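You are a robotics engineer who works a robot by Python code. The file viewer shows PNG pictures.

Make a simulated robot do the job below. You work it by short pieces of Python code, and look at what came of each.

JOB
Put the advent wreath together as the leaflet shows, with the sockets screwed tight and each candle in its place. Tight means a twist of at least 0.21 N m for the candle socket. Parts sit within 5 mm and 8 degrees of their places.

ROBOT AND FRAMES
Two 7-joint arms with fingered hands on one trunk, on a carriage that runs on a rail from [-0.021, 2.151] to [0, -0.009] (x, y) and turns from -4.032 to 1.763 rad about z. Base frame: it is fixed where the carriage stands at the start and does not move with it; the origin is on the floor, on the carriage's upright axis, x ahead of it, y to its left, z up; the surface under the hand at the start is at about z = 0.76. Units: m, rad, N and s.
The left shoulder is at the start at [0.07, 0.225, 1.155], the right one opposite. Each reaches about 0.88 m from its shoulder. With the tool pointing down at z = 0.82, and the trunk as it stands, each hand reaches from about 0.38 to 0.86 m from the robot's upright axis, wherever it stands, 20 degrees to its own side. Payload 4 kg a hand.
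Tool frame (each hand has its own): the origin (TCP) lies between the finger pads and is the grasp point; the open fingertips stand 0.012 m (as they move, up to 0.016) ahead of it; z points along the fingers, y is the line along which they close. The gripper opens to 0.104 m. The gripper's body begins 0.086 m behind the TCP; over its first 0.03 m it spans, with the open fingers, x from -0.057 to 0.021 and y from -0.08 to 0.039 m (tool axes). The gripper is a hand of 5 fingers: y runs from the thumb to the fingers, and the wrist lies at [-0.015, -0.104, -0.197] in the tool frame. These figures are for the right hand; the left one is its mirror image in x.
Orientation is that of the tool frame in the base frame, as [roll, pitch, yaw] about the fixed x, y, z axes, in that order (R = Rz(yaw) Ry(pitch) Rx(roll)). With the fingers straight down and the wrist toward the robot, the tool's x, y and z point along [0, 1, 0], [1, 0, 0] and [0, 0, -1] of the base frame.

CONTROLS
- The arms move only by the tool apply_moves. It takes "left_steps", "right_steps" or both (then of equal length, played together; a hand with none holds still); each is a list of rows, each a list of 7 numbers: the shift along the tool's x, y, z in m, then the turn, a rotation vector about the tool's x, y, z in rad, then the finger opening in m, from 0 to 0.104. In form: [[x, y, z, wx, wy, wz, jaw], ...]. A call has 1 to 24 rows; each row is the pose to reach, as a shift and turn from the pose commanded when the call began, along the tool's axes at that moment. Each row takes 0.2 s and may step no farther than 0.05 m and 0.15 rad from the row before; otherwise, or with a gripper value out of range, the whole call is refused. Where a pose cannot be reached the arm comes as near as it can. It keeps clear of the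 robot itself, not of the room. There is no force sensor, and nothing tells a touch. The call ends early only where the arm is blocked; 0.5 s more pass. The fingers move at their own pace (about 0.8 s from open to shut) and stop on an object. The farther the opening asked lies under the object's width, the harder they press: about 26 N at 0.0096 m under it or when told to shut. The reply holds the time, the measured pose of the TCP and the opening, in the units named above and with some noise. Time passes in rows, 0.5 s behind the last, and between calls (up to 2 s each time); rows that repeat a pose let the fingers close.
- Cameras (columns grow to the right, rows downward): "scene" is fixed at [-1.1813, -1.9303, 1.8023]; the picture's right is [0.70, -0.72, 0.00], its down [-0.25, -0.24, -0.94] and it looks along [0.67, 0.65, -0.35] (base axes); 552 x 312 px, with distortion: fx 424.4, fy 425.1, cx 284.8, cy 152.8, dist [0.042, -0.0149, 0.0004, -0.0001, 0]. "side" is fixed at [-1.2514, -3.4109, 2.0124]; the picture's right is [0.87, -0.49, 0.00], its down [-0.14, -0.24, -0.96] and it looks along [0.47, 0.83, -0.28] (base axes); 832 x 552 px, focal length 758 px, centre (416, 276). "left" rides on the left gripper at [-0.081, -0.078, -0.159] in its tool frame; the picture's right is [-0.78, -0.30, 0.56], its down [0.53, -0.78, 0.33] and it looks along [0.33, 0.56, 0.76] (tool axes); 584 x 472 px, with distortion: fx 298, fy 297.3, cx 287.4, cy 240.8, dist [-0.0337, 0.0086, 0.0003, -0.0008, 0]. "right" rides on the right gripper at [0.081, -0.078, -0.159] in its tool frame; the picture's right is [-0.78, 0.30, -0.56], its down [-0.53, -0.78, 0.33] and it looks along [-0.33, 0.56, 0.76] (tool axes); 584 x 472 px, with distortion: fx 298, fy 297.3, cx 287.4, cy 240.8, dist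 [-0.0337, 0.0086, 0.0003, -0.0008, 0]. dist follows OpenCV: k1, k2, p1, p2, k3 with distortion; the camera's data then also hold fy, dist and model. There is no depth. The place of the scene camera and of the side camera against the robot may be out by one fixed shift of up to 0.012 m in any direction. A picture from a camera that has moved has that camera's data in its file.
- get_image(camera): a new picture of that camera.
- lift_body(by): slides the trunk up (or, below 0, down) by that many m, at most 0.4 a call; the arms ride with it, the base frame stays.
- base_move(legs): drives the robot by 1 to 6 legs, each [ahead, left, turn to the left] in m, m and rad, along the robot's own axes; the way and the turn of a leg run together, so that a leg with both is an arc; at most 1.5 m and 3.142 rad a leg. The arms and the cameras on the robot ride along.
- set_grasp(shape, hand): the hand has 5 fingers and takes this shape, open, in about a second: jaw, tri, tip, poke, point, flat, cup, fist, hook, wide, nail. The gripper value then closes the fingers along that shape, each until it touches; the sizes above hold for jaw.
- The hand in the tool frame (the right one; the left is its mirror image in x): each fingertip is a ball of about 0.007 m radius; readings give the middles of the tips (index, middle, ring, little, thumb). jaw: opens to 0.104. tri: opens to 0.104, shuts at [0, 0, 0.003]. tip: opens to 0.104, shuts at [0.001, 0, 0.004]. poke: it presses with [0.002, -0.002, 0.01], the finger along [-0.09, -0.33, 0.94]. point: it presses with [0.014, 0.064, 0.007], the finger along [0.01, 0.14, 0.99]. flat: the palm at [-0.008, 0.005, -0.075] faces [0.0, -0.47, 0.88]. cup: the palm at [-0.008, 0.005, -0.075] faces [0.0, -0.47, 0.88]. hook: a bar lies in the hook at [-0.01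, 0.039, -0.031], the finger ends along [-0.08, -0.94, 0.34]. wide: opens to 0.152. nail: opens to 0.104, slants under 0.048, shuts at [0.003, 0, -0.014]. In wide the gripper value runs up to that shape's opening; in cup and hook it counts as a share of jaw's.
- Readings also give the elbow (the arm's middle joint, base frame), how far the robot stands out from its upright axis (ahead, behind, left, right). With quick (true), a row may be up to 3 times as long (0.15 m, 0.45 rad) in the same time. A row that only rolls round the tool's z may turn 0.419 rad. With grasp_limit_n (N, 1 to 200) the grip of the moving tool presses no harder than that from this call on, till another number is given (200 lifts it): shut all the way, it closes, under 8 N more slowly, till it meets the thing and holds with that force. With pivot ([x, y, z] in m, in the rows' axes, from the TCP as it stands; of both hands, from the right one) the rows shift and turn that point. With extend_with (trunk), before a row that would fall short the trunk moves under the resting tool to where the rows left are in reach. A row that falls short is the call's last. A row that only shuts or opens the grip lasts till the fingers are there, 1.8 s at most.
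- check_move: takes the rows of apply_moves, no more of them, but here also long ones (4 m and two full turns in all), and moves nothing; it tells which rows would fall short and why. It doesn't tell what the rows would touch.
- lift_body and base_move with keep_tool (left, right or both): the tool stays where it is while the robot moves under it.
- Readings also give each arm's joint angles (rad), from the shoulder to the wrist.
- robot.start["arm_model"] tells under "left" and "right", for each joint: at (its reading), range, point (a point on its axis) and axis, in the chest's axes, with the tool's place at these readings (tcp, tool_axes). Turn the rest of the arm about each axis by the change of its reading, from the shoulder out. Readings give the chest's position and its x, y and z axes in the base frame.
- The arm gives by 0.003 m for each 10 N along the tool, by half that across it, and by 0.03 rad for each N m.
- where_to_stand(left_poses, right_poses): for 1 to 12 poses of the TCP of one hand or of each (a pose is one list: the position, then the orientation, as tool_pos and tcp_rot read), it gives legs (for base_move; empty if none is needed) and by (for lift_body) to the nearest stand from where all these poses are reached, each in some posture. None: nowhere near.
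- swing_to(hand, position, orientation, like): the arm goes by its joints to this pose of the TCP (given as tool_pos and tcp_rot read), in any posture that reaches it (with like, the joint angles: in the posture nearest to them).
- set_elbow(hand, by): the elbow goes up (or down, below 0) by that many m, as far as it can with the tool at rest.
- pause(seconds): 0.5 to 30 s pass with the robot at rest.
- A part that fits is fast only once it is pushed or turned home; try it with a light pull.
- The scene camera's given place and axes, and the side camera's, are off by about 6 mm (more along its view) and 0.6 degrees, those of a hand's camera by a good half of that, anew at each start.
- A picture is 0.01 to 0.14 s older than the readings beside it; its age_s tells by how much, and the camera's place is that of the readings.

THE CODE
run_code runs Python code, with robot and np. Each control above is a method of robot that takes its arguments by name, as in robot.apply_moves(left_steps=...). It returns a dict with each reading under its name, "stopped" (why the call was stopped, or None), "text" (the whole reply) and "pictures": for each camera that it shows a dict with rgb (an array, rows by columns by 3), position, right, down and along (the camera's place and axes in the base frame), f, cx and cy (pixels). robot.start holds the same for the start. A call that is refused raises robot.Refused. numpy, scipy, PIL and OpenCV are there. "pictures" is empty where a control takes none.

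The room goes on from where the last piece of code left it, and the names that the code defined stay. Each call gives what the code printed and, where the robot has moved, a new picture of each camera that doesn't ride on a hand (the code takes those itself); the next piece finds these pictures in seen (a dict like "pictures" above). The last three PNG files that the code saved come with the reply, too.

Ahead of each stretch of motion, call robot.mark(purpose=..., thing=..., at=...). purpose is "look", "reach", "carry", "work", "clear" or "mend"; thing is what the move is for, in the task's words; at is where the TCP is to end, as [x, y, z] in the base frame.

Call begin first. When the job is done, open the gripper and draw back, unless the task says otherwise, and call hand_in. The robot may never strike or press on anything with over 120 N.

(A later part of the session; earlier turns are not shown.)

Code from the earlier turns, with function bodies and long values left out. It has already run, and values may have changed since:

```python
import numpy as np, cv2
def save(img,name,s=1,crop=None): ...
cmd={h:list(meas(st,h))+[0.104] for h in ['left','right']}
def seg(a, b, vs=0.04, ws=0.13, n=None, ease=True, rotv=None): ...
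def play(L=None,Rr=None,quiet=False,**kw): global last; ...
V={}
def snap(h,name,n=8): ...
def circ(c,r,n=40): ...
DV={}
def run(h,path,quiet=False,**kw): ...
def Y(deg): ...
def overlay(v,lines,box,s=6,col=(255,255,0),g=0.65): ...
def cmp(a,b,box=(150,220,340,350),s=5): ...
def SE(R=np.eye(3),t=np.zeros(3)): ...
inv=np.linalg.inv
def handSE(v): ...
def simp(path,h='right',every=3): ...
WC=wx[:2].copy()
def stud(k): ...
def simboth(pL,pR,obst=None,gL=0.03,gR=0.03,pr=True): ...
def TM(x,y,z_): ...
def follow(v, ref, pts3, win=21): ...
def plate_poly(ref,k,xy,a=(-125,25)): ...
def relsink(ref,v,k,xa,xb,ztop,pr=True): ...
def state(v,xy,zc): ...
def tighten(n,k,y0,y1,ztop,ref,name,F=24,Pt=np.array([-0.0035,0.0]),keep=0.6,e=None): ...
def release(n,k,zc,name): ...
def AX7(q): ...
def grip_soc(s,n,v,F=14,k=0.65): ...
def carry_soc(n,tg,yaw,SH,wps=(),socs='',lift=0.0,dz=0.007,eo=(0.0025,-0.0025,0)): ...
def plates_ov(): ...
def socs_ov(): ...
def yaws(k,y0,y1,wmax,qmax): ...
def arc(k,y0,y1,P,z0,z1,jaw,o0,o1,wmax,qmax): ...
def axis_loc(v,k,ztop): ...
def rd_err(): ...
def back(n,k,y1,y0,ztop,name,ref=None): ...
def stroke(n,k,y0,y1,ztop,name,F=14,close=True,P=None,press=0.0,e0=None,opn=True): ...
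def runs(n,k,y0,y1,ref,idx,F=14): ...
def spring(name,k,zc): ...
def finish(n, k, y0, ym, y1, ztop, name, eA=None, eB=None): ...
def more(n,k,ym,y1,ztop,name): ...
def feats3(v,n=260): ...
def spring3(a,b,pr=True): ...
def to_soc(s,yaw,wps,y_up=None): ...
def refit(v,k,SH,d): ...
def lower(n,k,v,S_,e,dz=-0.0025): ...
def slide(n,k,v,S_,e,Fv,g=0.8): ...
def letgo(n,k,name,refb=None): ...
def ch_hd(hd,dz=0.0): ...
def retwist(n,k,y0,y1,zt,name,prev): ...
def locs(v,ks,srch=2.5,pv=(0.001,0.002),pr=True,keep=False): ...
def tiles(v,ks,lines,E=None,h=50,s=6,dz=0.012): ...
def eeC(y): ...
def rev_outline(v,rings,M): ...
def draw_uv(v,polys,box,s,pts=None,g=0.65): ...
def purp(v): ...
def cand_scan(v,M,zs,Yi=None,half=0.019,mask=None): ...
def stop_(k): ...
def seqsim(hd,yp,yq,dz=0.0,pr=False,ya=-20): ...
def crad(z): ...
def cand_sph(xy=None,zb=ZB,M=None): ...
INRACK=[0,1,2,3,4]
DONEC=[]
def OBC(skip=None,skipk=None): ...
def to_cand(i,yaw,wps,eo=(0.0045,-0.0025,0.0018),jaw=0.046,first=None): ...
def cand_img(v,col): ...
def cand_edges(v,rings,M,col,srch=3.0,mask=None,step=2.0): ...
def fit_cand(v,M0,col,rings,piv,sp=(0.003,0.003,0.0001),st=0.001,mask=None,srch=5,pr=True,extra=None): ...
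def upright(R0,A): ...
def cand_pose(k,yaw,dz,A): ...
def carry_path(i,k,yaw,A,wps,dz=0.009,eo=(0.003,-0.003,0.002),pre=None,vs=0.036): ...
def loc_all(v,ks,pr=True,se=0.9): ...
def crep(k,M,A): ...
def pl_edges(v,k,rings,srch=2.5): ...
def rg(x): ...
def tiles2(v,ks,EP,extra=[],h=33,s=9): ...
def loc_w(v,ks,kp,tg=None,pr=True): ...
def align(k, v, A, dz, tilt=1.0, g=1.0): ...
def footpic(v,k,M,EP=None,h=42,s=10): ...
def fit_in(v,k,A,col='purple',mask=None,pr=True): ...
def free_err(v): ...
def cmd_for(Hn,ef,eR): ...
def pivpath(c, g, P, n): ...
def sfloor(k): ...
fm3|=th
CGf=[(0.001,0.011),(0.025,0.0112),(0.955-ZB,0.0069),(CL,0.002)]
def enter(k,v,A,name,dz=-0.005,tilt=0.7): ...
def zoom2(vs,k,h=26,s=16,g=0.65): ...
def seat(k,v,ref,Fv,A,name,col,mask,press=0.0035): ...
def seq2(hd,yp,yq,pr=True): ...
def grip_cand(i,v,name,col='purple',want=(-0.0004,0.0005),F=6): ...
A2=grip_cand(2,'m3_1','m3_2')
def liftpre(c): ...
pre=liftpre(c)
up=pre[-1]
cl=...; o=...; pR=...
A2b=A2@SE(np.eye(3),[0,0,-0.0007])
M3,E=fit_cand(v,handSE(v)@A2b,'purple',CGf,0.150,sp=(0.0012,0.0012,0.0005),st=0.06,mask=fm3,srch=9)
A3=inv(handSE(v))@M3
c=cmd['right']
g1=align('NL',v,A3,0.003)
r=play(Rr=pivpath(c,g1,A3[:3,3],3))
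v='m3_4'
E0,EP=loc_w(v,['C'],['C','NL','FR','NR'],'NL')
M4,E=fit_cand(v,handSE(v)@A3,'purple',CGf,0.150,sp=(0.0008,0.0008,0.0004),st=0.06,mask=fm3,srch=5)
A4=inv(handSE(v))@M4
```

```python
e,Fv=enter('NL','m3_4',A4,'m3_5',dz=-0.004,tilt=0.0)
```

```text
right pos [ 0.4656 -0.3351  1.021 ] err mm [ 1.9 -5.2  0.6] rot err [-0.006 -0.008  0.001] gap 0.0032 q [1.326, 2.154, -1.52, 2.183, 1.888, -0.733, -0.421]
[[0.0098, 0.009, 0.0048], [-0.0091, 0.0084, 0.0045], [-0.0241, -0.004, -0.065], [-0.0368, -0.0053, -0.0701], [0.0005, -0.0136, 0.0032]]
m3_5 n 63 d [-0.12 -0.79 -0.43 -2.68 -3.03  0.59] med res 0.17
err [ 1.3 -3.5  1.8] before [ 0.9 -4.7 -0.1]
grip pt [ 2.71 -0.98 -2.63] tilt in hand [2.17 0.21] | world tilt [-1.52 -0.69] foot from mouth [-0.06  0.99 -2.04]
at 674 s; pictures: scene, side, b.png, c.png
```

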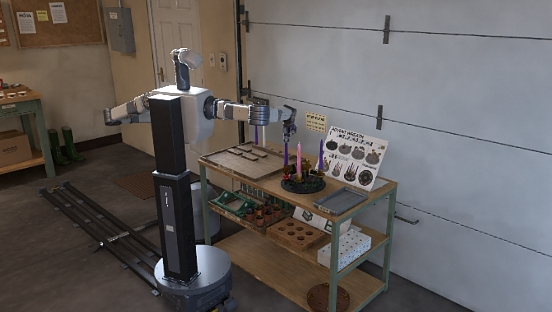

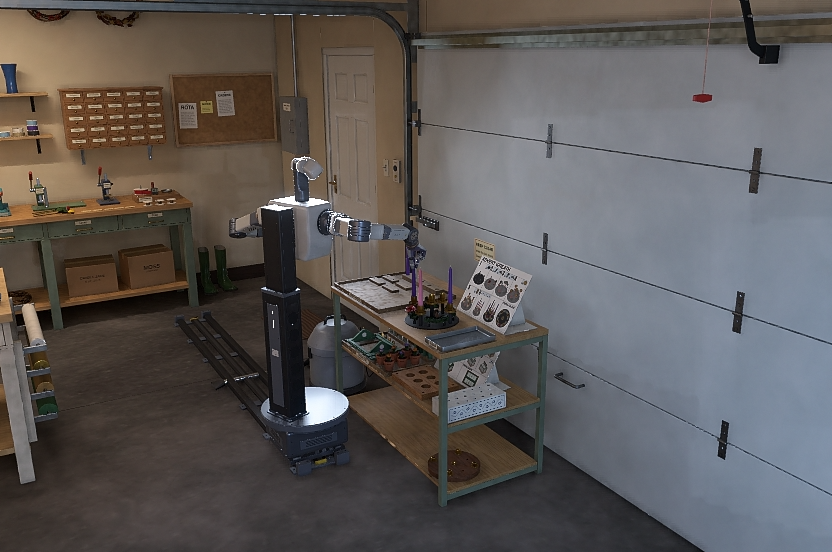

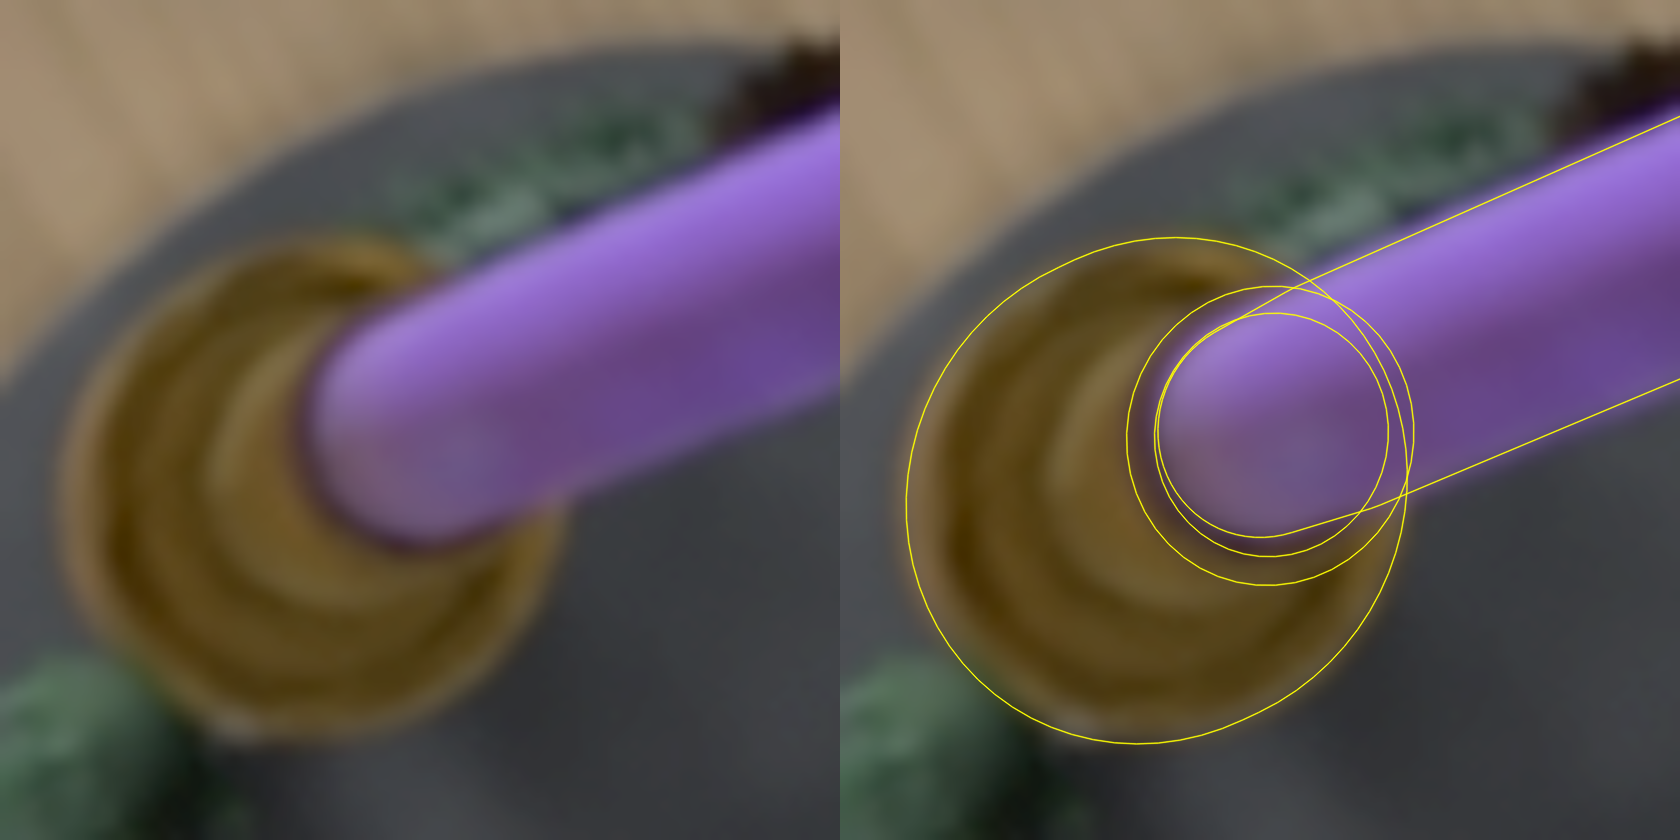

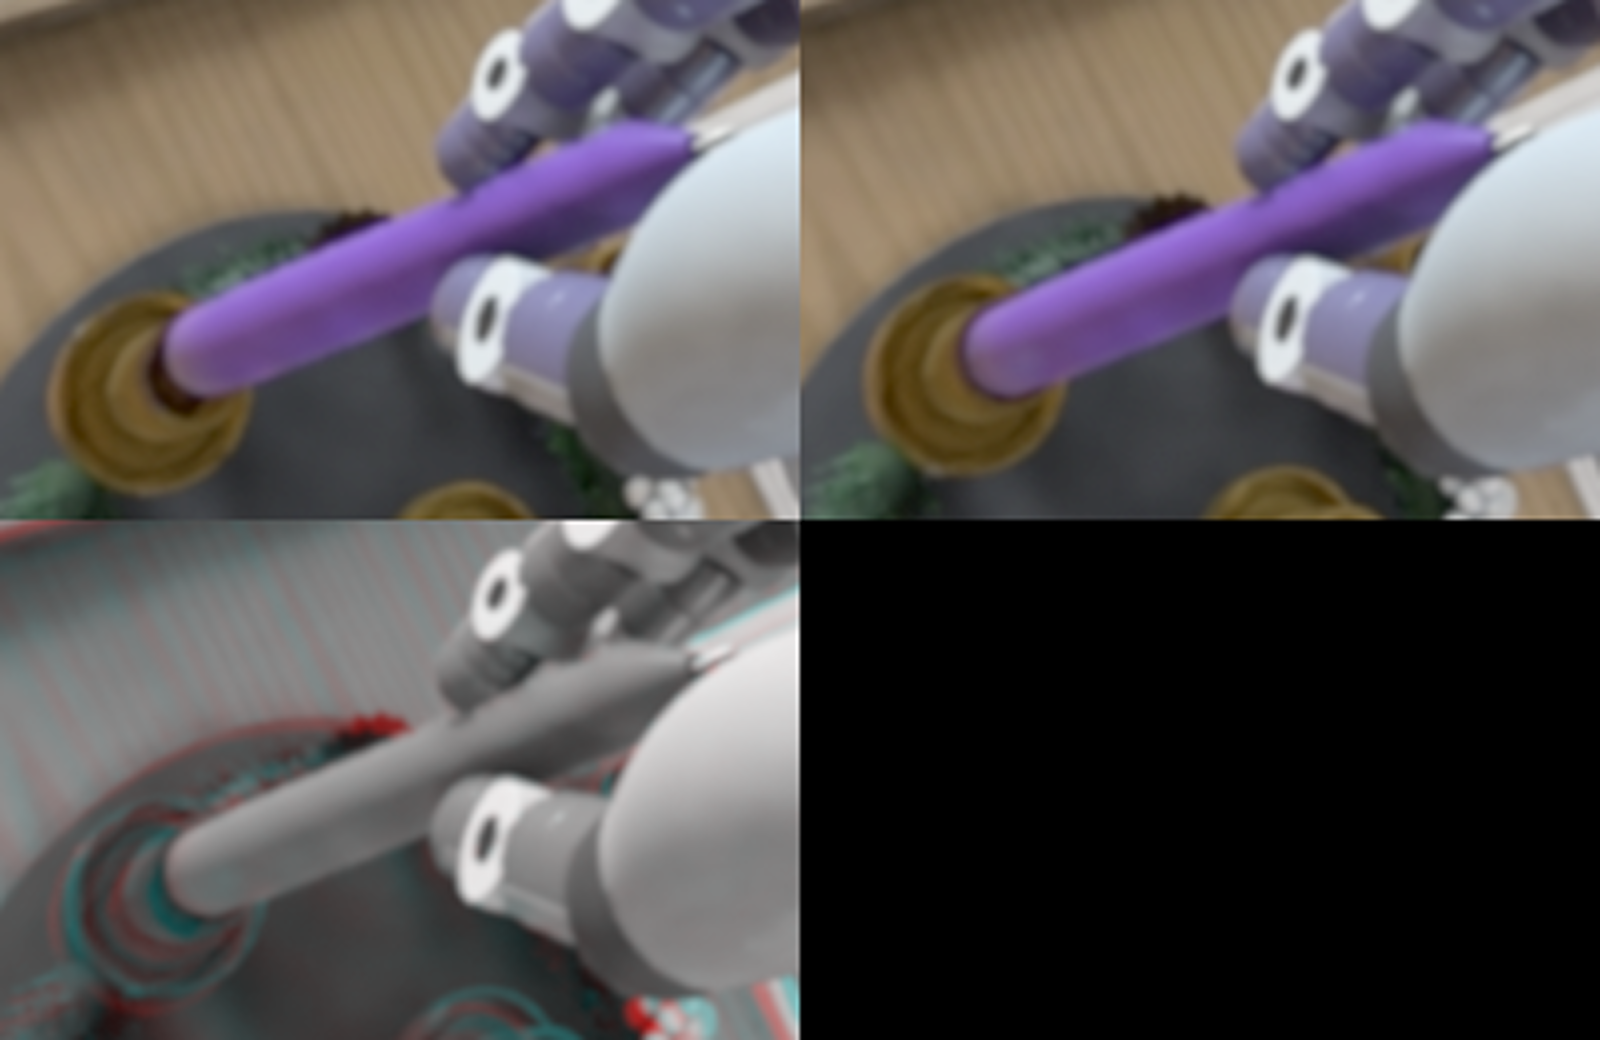

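```python
c=cmd['right'];g1=[c[0]+[0.0001,-0.0009,-0.001],c[1],0.0];g2=[g1[0]+[0.0004,0,-0.006],c[1],0.0]
r=play(Rr=[g1]+seg(g1,g2,n=2,ease=False));w='m3_6';snap('right',w,14);print(r['right_fingertips'])
follow(w,'m3_4',Fv);print('err',np.round(free_err(w)[0]*1e3,1));e=crep('NL',handSE(w)@A4,A4)
save(cmp('m3_5',w,(150,240,350,370),4),'c.png')
```

```text
right pos [ 0.4682 -0.3343  1.0148] err mm [ 4.  -3.5  1.4] rot err [-0.004 -0.01   0.002] gap 0.0032 q [1.365, 2.145, -1.574, 2.176, 1.861, -0.728, -0.422]
[[0.0098, 0.009, 0.0048], [-0.0091, 0.0084, 0.0045], [-0.0241, -0.004, -0.065], [-0.0368, -0.0053, -0.0701], [0.0005, -0.0136, 0.0032]]
m3_6 n 60 d [ 0.33 -0.78 -0.   -1.83 -2.96 -0.44] med res 0.19
err [ 1.4 -3.5  2.5]
grip pt [ 2.71 -0.98 -2.63] tilt in hand [2.17 0.21] | world tilt [-1.59 -0.72] foot from mouth [ 0.67  0.12 -8.41]
at 675 s; pictures: scene, side, c.png
```

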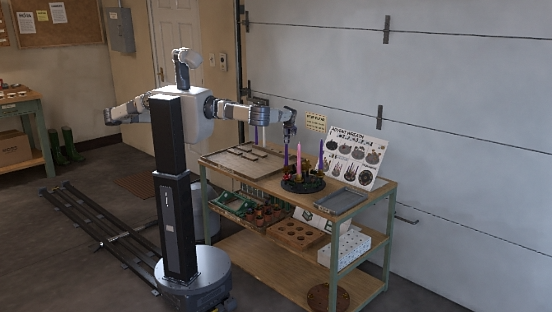

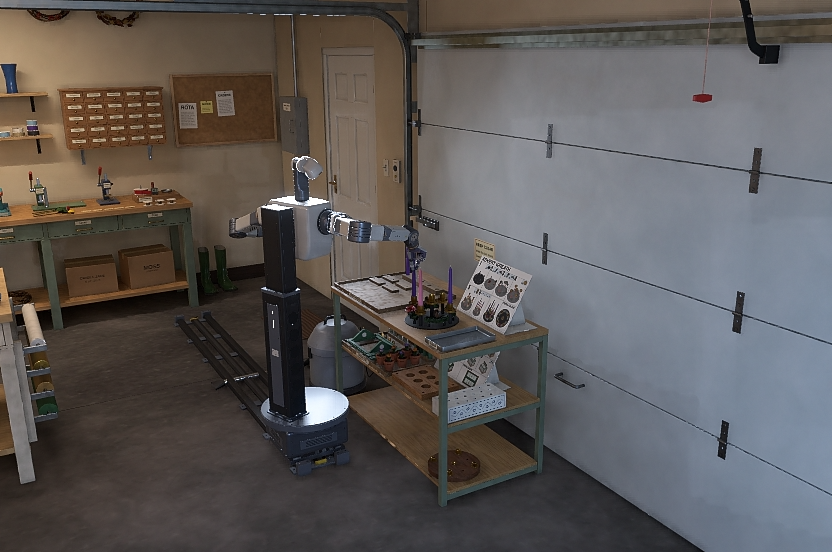

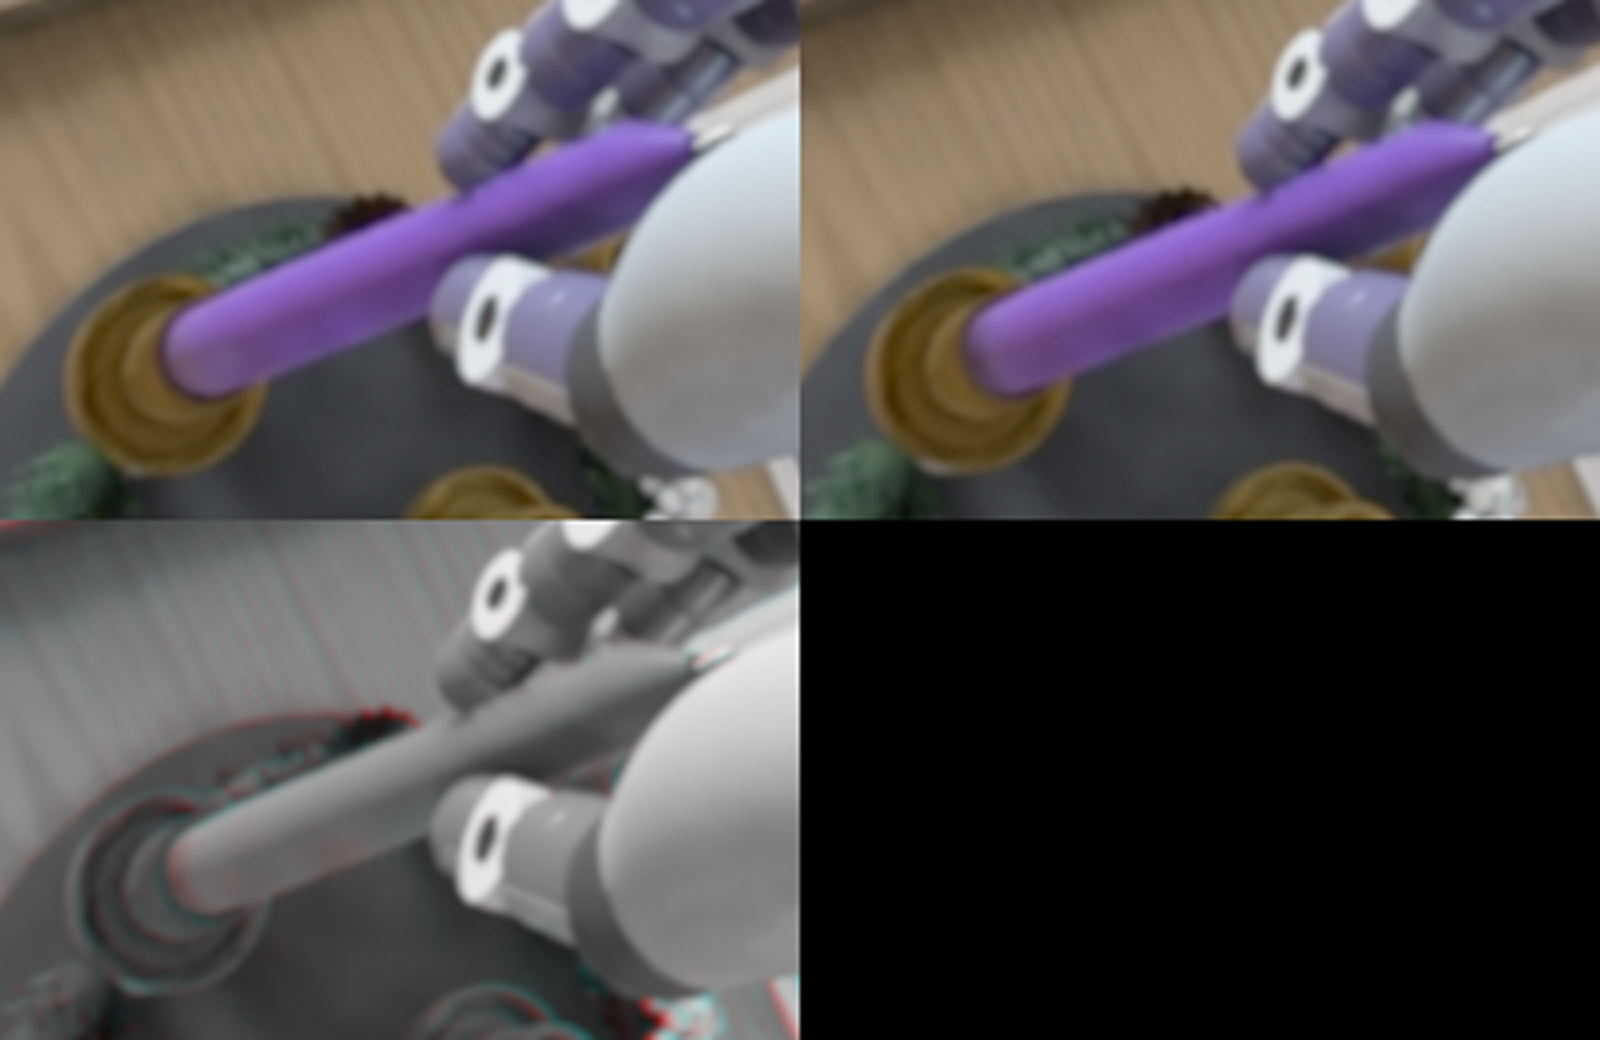

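```python
e=seat('NL','m3_6','m3_4',Fv,A4,'m3_7','purple',fm3)
```

```text
right pos [ 0.4705 -0.3327  0.9979] err mm [ 2.7 -3.7  4.1] rot err [-0.003 -0.011 -0.001] gap 0.0052 q [1.353, 2.117, -1.621, 2.162, 1.836, -0.67, -0.424]
[[0.0098, 0.009, 0.0048], [-0.0088, 0.009, 0.0025], [-0.0241, -0.004, -0.065], [-0.0368, -0.0053, -0.0701], [-0.001, -0.013, 0.0031]]
m3_7 n 54 d [-0.89 -2.55 -0.92  1.9  -0.59 -0.6 ] med res 0.18
err [ 1.4 -3.1  4.8]
grip pt [ 2.71 -0.98 -2.63] tilt in hand [2.17 0.21] | world tilt [-1.91 -0.81] foot from mouth [  5.13   2.64 -25.69]
at 677 s; pictures: scene, side, c.png
```

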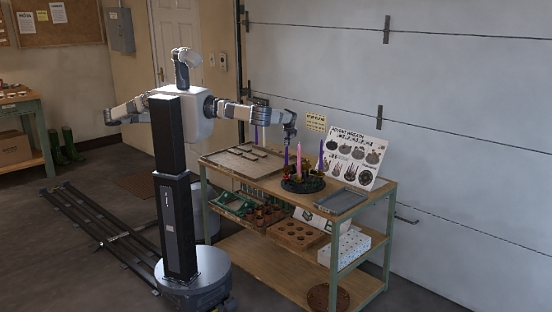

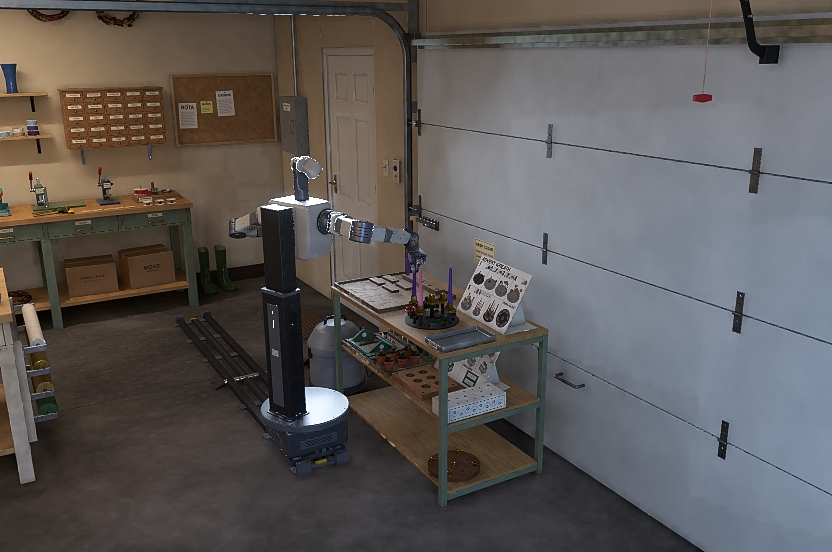

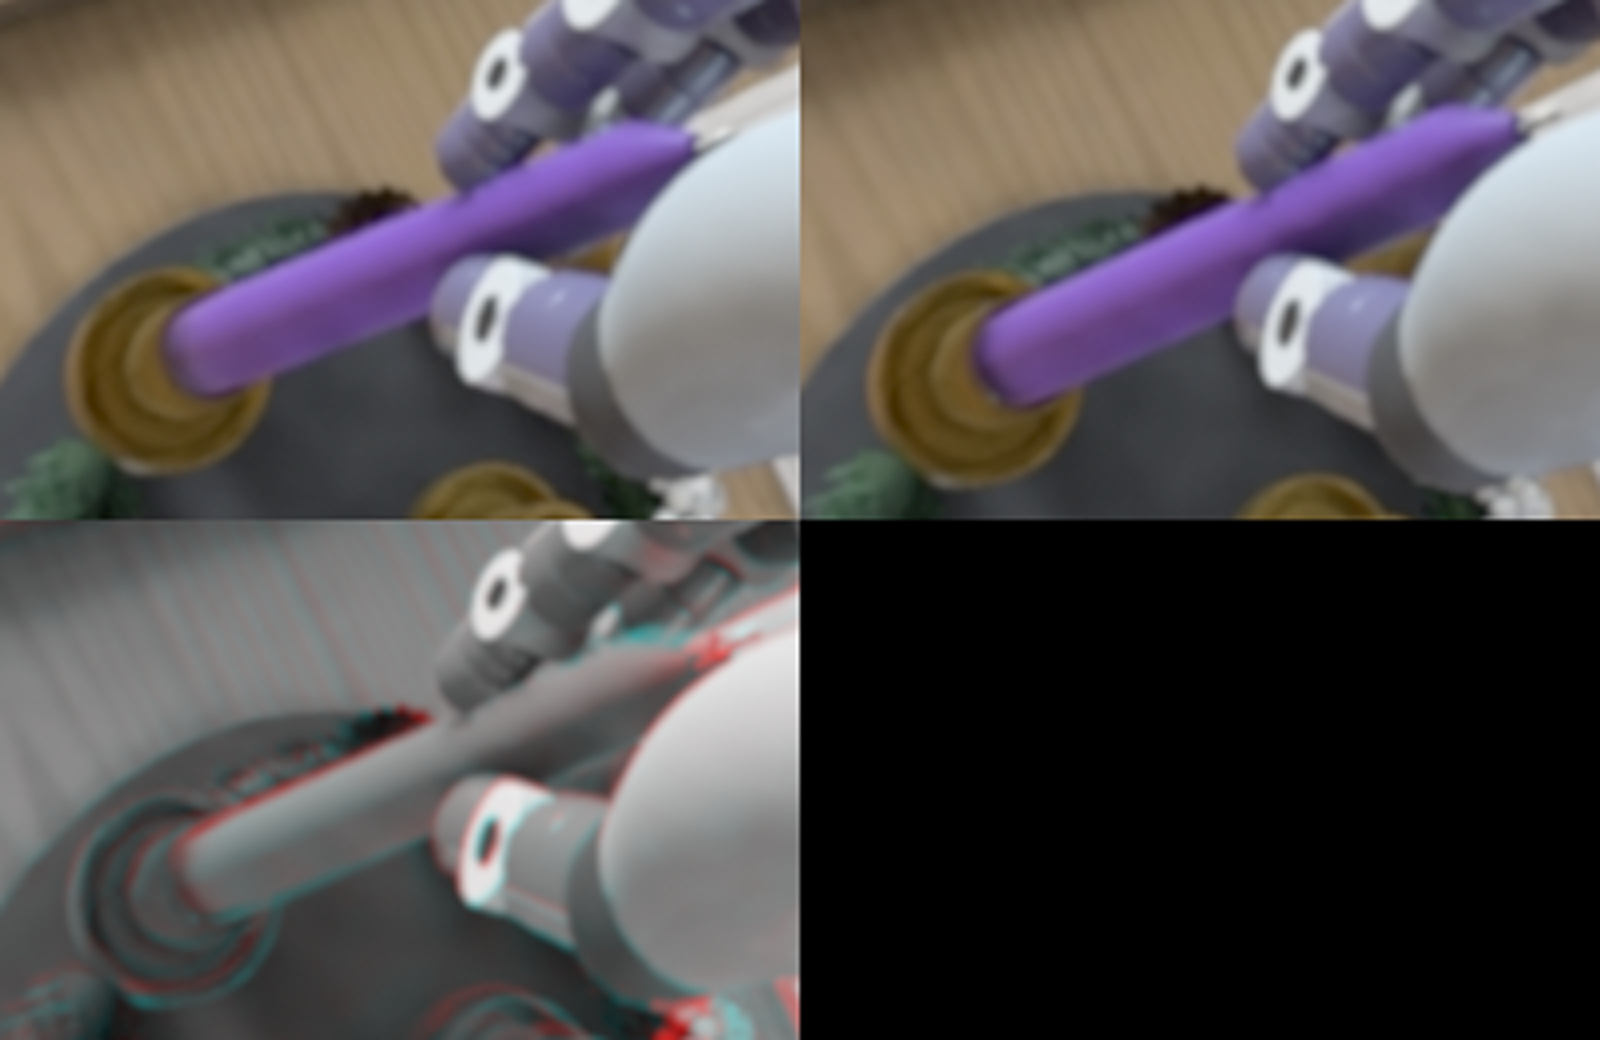

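```python
v='m3_7'
M0=TM(*stud('NL')[:2],sfloor('NL'))
M,E=fit_cand(v,M0,'purple',CGf[1:],0.15,sp=(0.0012,0.0012,0.004),st=0.04,mask=fm3,srch=6)
A_=inv(handSE(v))@M;crep('NL',M,A_)
save(np.hstack([draw_uv(v,[rev_outline(v,CGf[1:],M0)],(170,240,350,360),5),draw_uv(v,[rev_outline(v,CGf[1:],M)],(170,240,350,360),5,E)]),'b.png')
```

```text
m3_7 cand d [0.76 0.1  2.61] tilt [0.2  0.79] bias px 0.46 n 96 med 0.11
grip pt [ 1.98 -0.35 -6.53] tilt in hand [0.98 2.7 ] | world tilt [ 0.79 -0.2 ] foot from mouth [ -1.31   0.63 -21.88]
at 677 s; pictures: b.png
```

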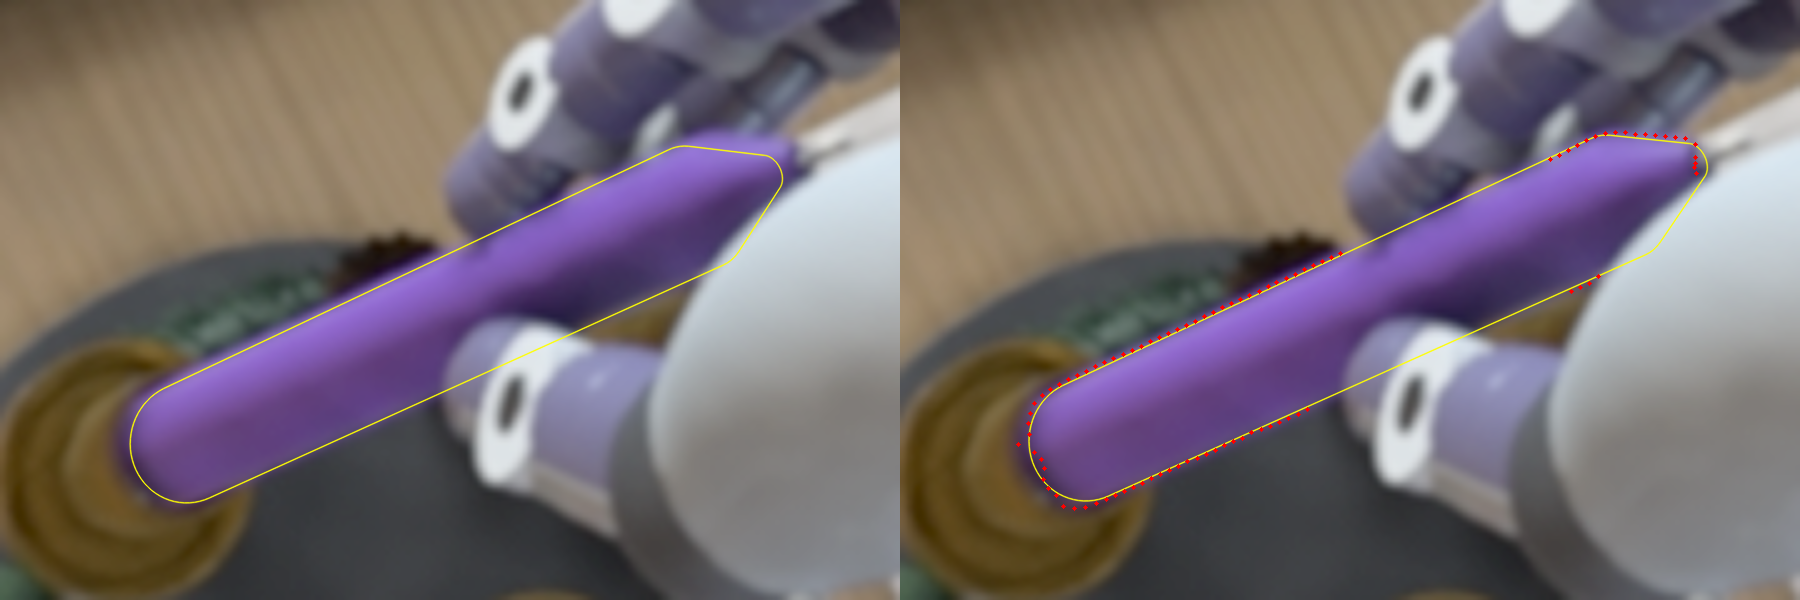

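```python
for v,k,col in [('m2_5','NR','pink'),('m1_22','FR','purple'),('m1_21','FR','purple'),('m3_7','NL','purple')]:
    try:
        M0=TM(*stud(k)[:2],sfloor(k))
        M,E=fit_cand(v,M0,col,CGf[1:],0.15,sp=(0.0012,0.0012,0.004),st=0.04,mask=fm3,srch=6)
        A_=inv(handSE(v))@M;crep(k,M,A_);print('   TCP',np.round(handSE(v)[:3,3],4),V[v]['cmd'][0],V[v]['cmd'][2])
    except Exception as ex: print(v,ex)
v='m3_7';DVs=DV[v].copy()
E0,EP=loc_w(v,['C','FL'],['NL','C','FL','NR'],'NL')
M0=TM(*stud('NL')[:2],sfloor('NL'))
M,E=fit_cand(v,M0,'purple',CGf[1:],0.15,sp=(0.0012,0.0012,0.004),st=0.04,mask=fm3,srch=6);crep('NL',M,inv(handSE(v))@M)
save(np.vstack([np.hstack([overlay(v,[],(170,240,350,360),5) for v in ['m2_5','m3_7']]),np.hstack([overlay(v,[],(170,240,350,360),5) for v in ['m2_4','m3_6']])]),'b.png')
```

```text
m2_5 cand d [0.43 0.8  0.77] tilt [0.87 1.6 ] bias px 0.61 n 91 med 0.12
grip pt [-0.84  0.56 -1.47] tilt in hand [-1.93  2.34] | world tilt [ 1.6  -0.87] foot from mouth [ -3.76   3.08 -23.65]
m2_5 list index out of range
m1_22 cand d [-0.34 -4.08  1.99] tilt [2.05 0.67] bias px 0.19 n 85 med 0.09
grip pt [-4.83  1.1   0.84] tilt in hand [-2.03  1.21] | world tilt [ 0.67 -2.05] foot from mouth [ -2.11   1.28 -22.4 ]
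m1_22 list index out of range
m1_21 cand d [-1.9  -4.09 -1.43] tilt [ 2.3  -0.12] bias px 0.19 n 83 med 0.09
grip pt [-4.93  0.52  0.34] tilt in hand [-2.26  0.37] | world tilt [-0.12 -2.3 ] foot from mouth [ -1.59   1.93 -25.81]
m1_21 list index out of range
m3_7 cand d [0.76 0.1  2.61] tilt [0.2  0.79] bias px 0.46 n 96 med 0.11
grip pt [ 1.98 -0.35 -6.53] tilt in hand [0.98 2.7 ] | world tilt [ 0.79 -0.2 ] foot from mouth [ -1.31   0.63 -21.88]
m3_7 list index out of range
m3_7 dv [ 0.05 -2.58 -0.68  0.58 -2.03 -0.31] {'C': (25, 0.25)} plates {'NL': (53, 0.36), 'C': (53, 0.35), 'NR': (14, 0.76)}
m3_7 cand d [ 0.83 -0.36  3.28] tilt [0.33 0.88] bias px 0.40 n 96 med 0.1
grip pt [ 2.46 -0.9  -7.67] tilt in hand [0.98 2.63] | world tilt [ 0.88 -0.33] foot from mouth [ -1.48   0.52 -21.2 ]
at 677 s; pictures: b.png
```

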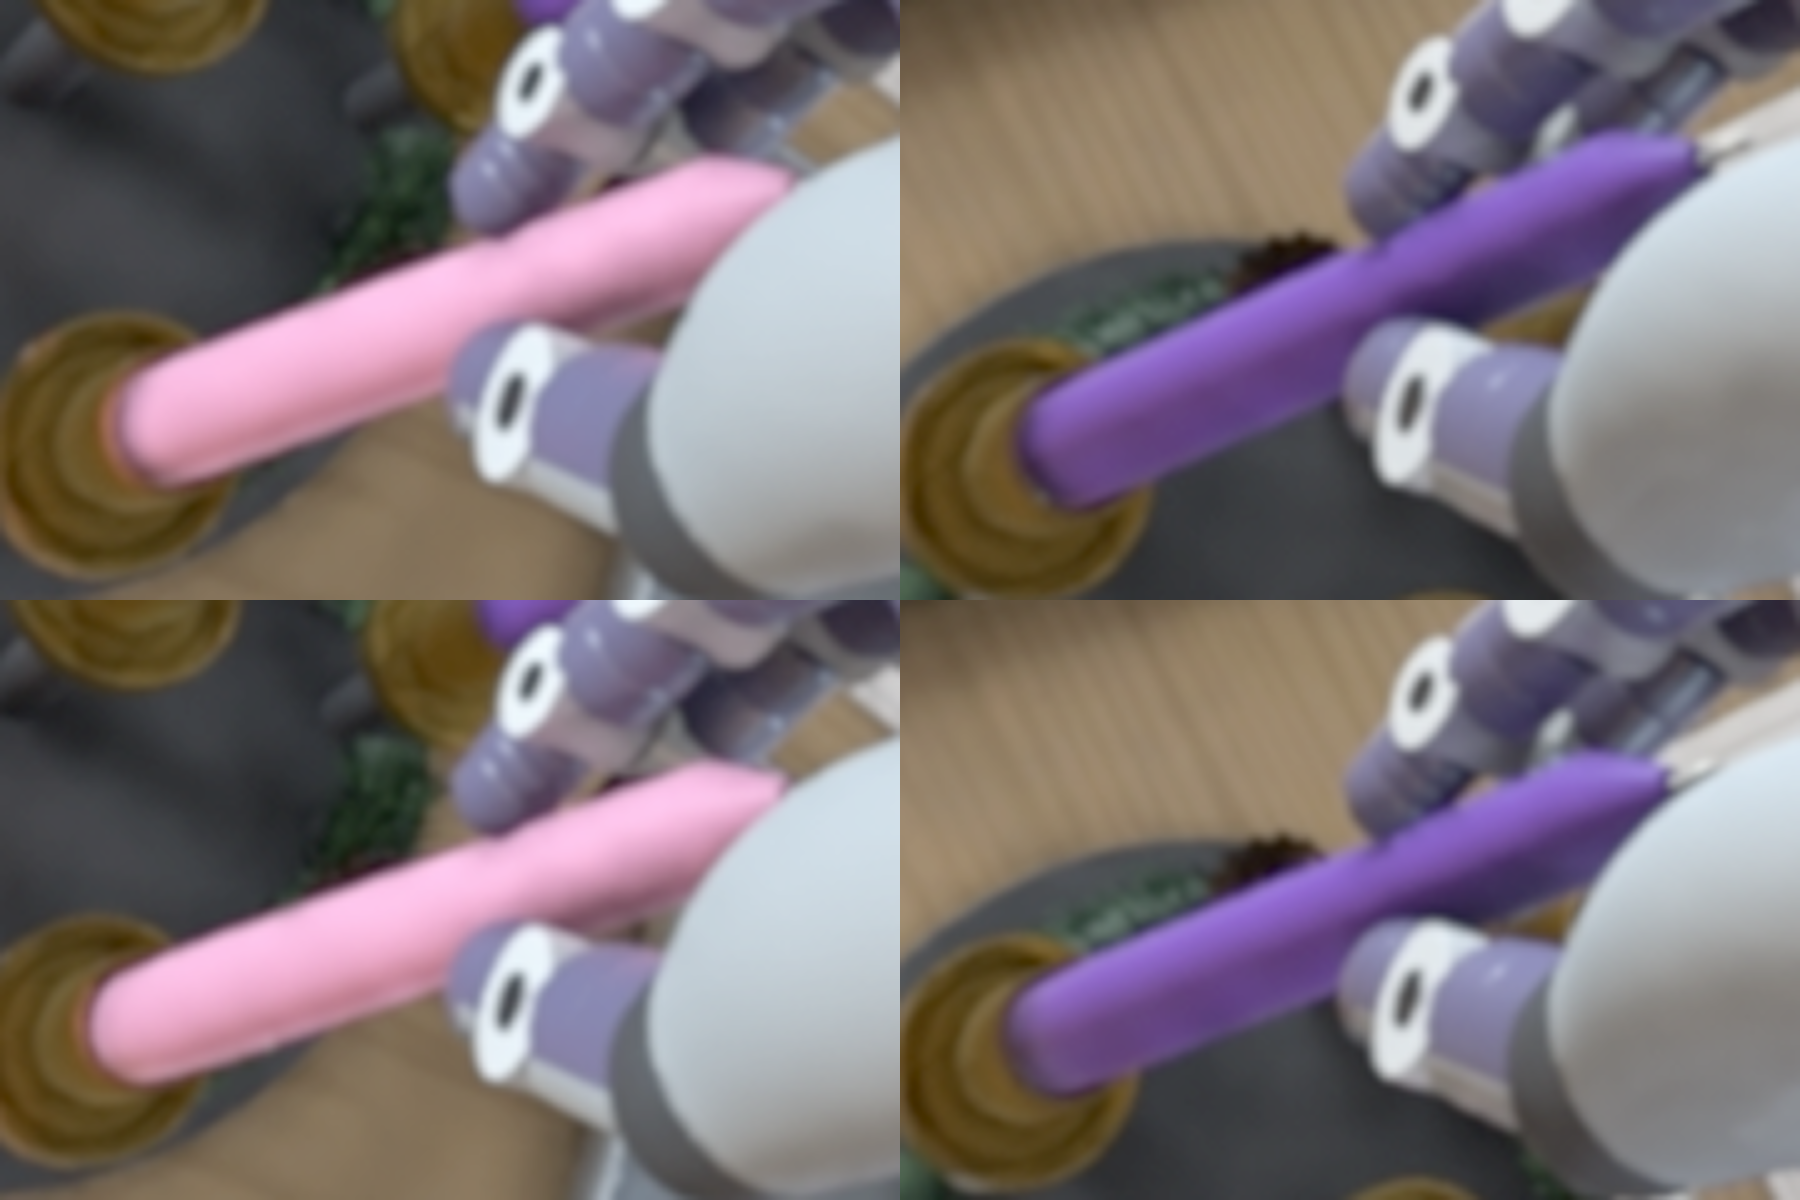

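```python
c=cmd['right']
DONEC.append('NL') if 'NL' not in DONEC else None
rel=[[c[0]+[0,0,0.003],c[1],0.05]]
up=[[c[0]+[0,0,0.02],c[1],0.05],[c[0]+[0,0,0.05],c[1],0.05],[c[0]+[0.003,0.004,0.08],c[1],0.05]]
wp=[[np.array([0.50,-0.27,1.10]),Y(36),0.05],[np.array([0.60,-0.02,1.05]),Y(30),0.048]]
pR=to_cand(3,27,wp,first=rel+up,jaw=0.048,eo=(-0.001,-0.0045,0))
print(len(pR));print(np.round([s[0] for s in pR],3))
o=simboth(None,pR,OBC())
```

```text
21
[[ 0.468 -0.329  0.997]
 [ 0.468 -0.329  1.014]
 [ 0.468 -0.329  1.044]
 [ 0.471 -0.325  1.074]
 [ 0.477 -0.313  1.079]
 [ 0.493 -0.283  1.093]
 [ 0.509 -0.247  1.095]
 [ 0.524 -0.21   1.088]
 [ 0.539 -0.173  1.081]
 [ 0.554 -0.136  1.073]
 [ 0.569 -0.099  1.066]
 [ 0.583 -0.062  1.058]
 [ 0.6   -0.026  1.05 ]
 [ 0.626  0.     1.036]
 [ 0.657  0.023  1.021]
 [ 0.687  0.047  1.005]
 [ 0.717  0.07   0.99 ]
 [ 0.746  0.093  0.974]
 [ 0.758  0.12   0.956]
 [ 0.749  0.148  0.934]
 [ 0.744  0.158  0.925]]
rows 21 arm-arm 0.340 (row 2) obst L 0.235 R 0.009 (row 20) ik err [0.0002 0.0001] marg [0.5  0.26] 
 qL [-0.19  1.2  -0.2   2.01 -0.17 -0.34 -0.05] qR [ 1.23  0.32 -1.27  1.    0.84 -1.    0.63] elbows [-0.13  0.53  1.11] [ 0.47 -0.16  1.14]
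at 677 s; pictures: none, as the robot has not moved
```

```python
print(np.round(o[:,2],3))
robot.mark(purpose='clear',thing='purple candle in the near-left socket',at=[0.474,-0.329,1.076])
r=play(Rr=pR[:1]);
r=play(Rr=pR[1:4]);snap('right','m3_8',8)
save(overlay('m3_8',[],(100,200,400,400),4),'b.png')
```

```text
[0.011 0.013 0.016 0.021 0.018 0.038 0.069 0.102 0.139 0.152 0.12  0.102 0.1   0.077 0.063 0.059 0.053 0.035 0.026 0.013 0.009]
right pos [ 0.4697 -0.3323  0.995 ] err mm [ 1.9 -3.3 -1.8] rot err [-0.006 -0.007  0.001] gap 0.0117 q [1.349, 2.117, -1.62, 2.164, 1.833, -0.672, -0.419]
right pos [ 0.4731 -0.3294  1.0747] err mm [ 2.3 -4.4  0.9] rot err [-0.006 -0.008  0.001] gap 0.0503 q [1.361, 2.145, -1.367, 2.176, 1.925, -0.885, -0.347]
at 679 s; pictures: scene, side, b.png
```

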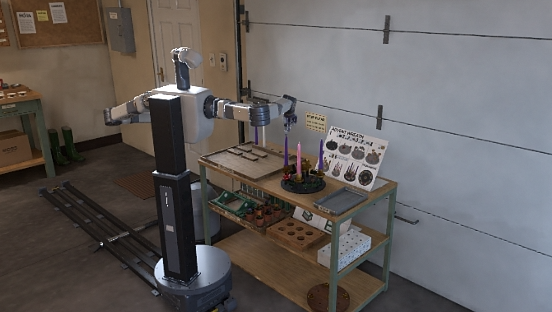

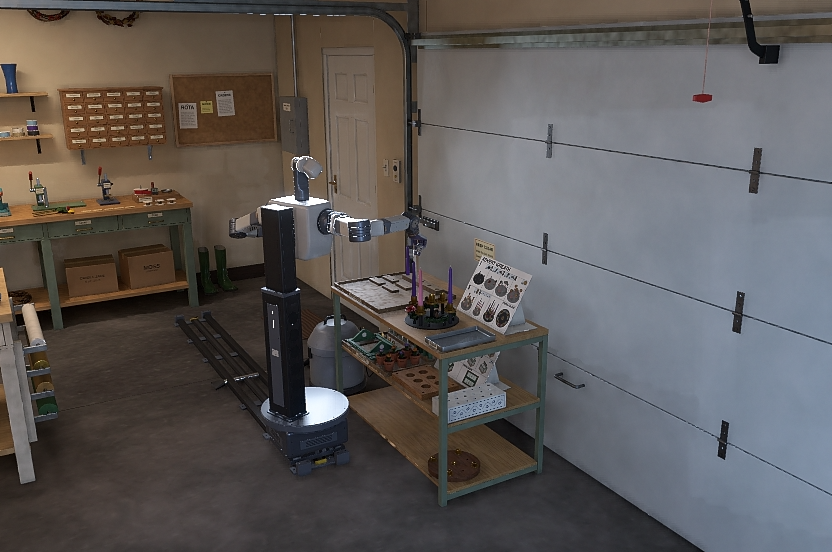

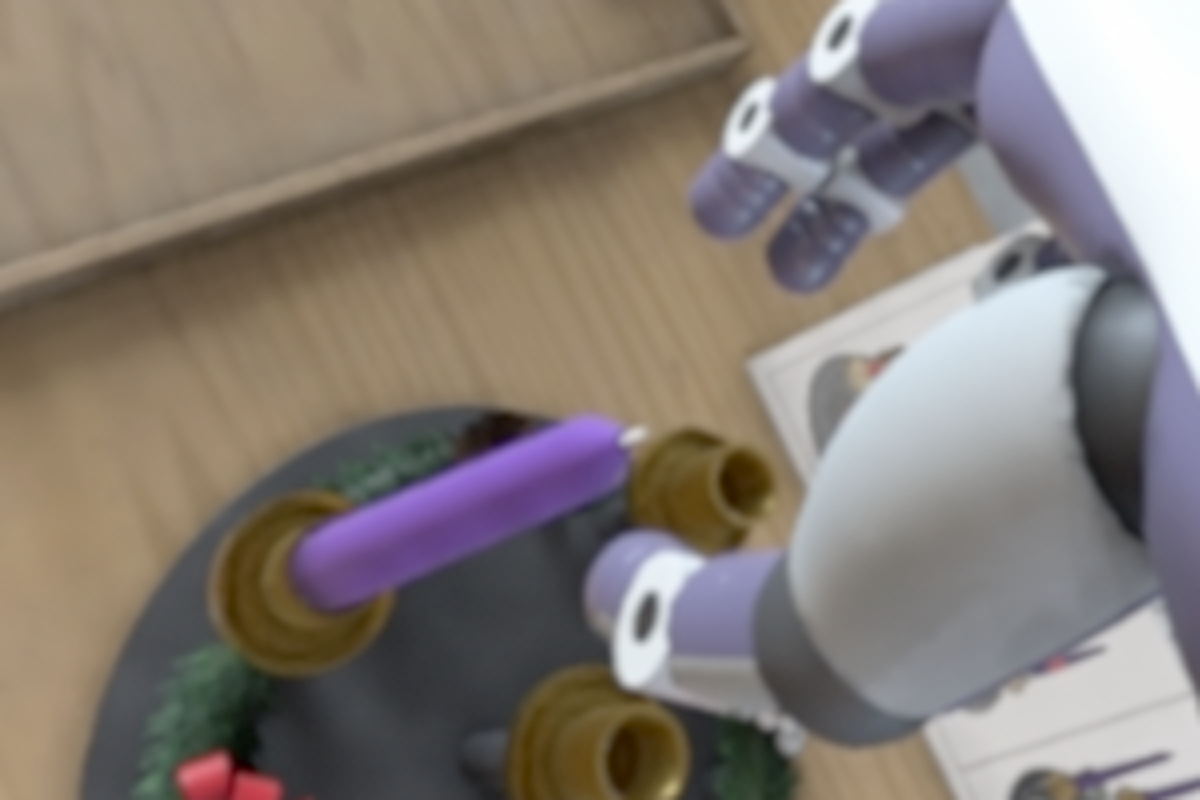

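```python
v='m3_8'
E0,EP=loc_w(v,['C','FL'],['NL','C','FL','NR'],'NL')
for k,col in [('NL','purple'),('NR','pink'),('FR','purple')]:
    M0=TM(*stud(k)[:2],sfloor(k))
    try:
        M,E=fit_cand(v,M0,col,CGf[1:],0.012,sp=(0.0005,0.0005,0.006),st=0.05,mask=None,srch=6);crep(k,M,inv(handSE(v))@M)
        if k=='NL': M1,E1=M,E
    except Exception as ex: print(k,ex)
save(draw_uv(v,[rev_outline(v,CGf[1:],TM(*stud(k)[:2],sfloor(k))) for k in DONEC],(120,240,420,472),5,E1),'b.png')
```

```text
m3_8 dv [-0.08  0.22 -0.06 -0.69 -3.43 -0.55] {'C': (25, 0.18), 'FL': (25, 0.15)} plates {'NL': (44, 0.17), 'C': (51, 0.35), 'FL': (17, 0.7), 'NR': (22, 0.43)}
m3_8 cand d [-0.19  0.76 -4.1 ] tilt [0.15 0.98] bias px 0.84 n 101 med 0.12
grip pt [-2.17 -5.47 75.68] tilt in hand [1.15 2.59] | world tilt [ 0.98 -0.15] foot from mouth [ -0.39   0.79 -28.6 ]
numpy/_core/fromnumeric.py:3860: RuntimeWarning: Mean of empty slice.
  return _methods._mean(a, axis=axis, dtype=dtype,
numpy/_core/_methods.py:144: RuntimeWarning: invalid value encountered in scalar divide
  ret = ret.dtype.type(ret / rcount)
m3_8 cand d [0. 0. 0.] tilt [0. 0.] bias px 0.00 n 0 med nan
grip pt [ -83.64 -125.49   64.89] tilt in hand [1.88 1.9 ] | world tilt [0. 0.] foot from mouth [  0.    0.  -24.5]
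m3_8 cand d [-0.66 -0.27 -5.87] tilt [2.07 2.1 ] bias px 0.17 n 145 med 0.18
grip pt [-209.18  -42.6    69.59] tilt in hand [-1.04  2.28] | world tilt [ 2.09 -2.07] foot from mouth [ -1.1    0.16 -30.35]
at 679 s; pictures: b.png
```

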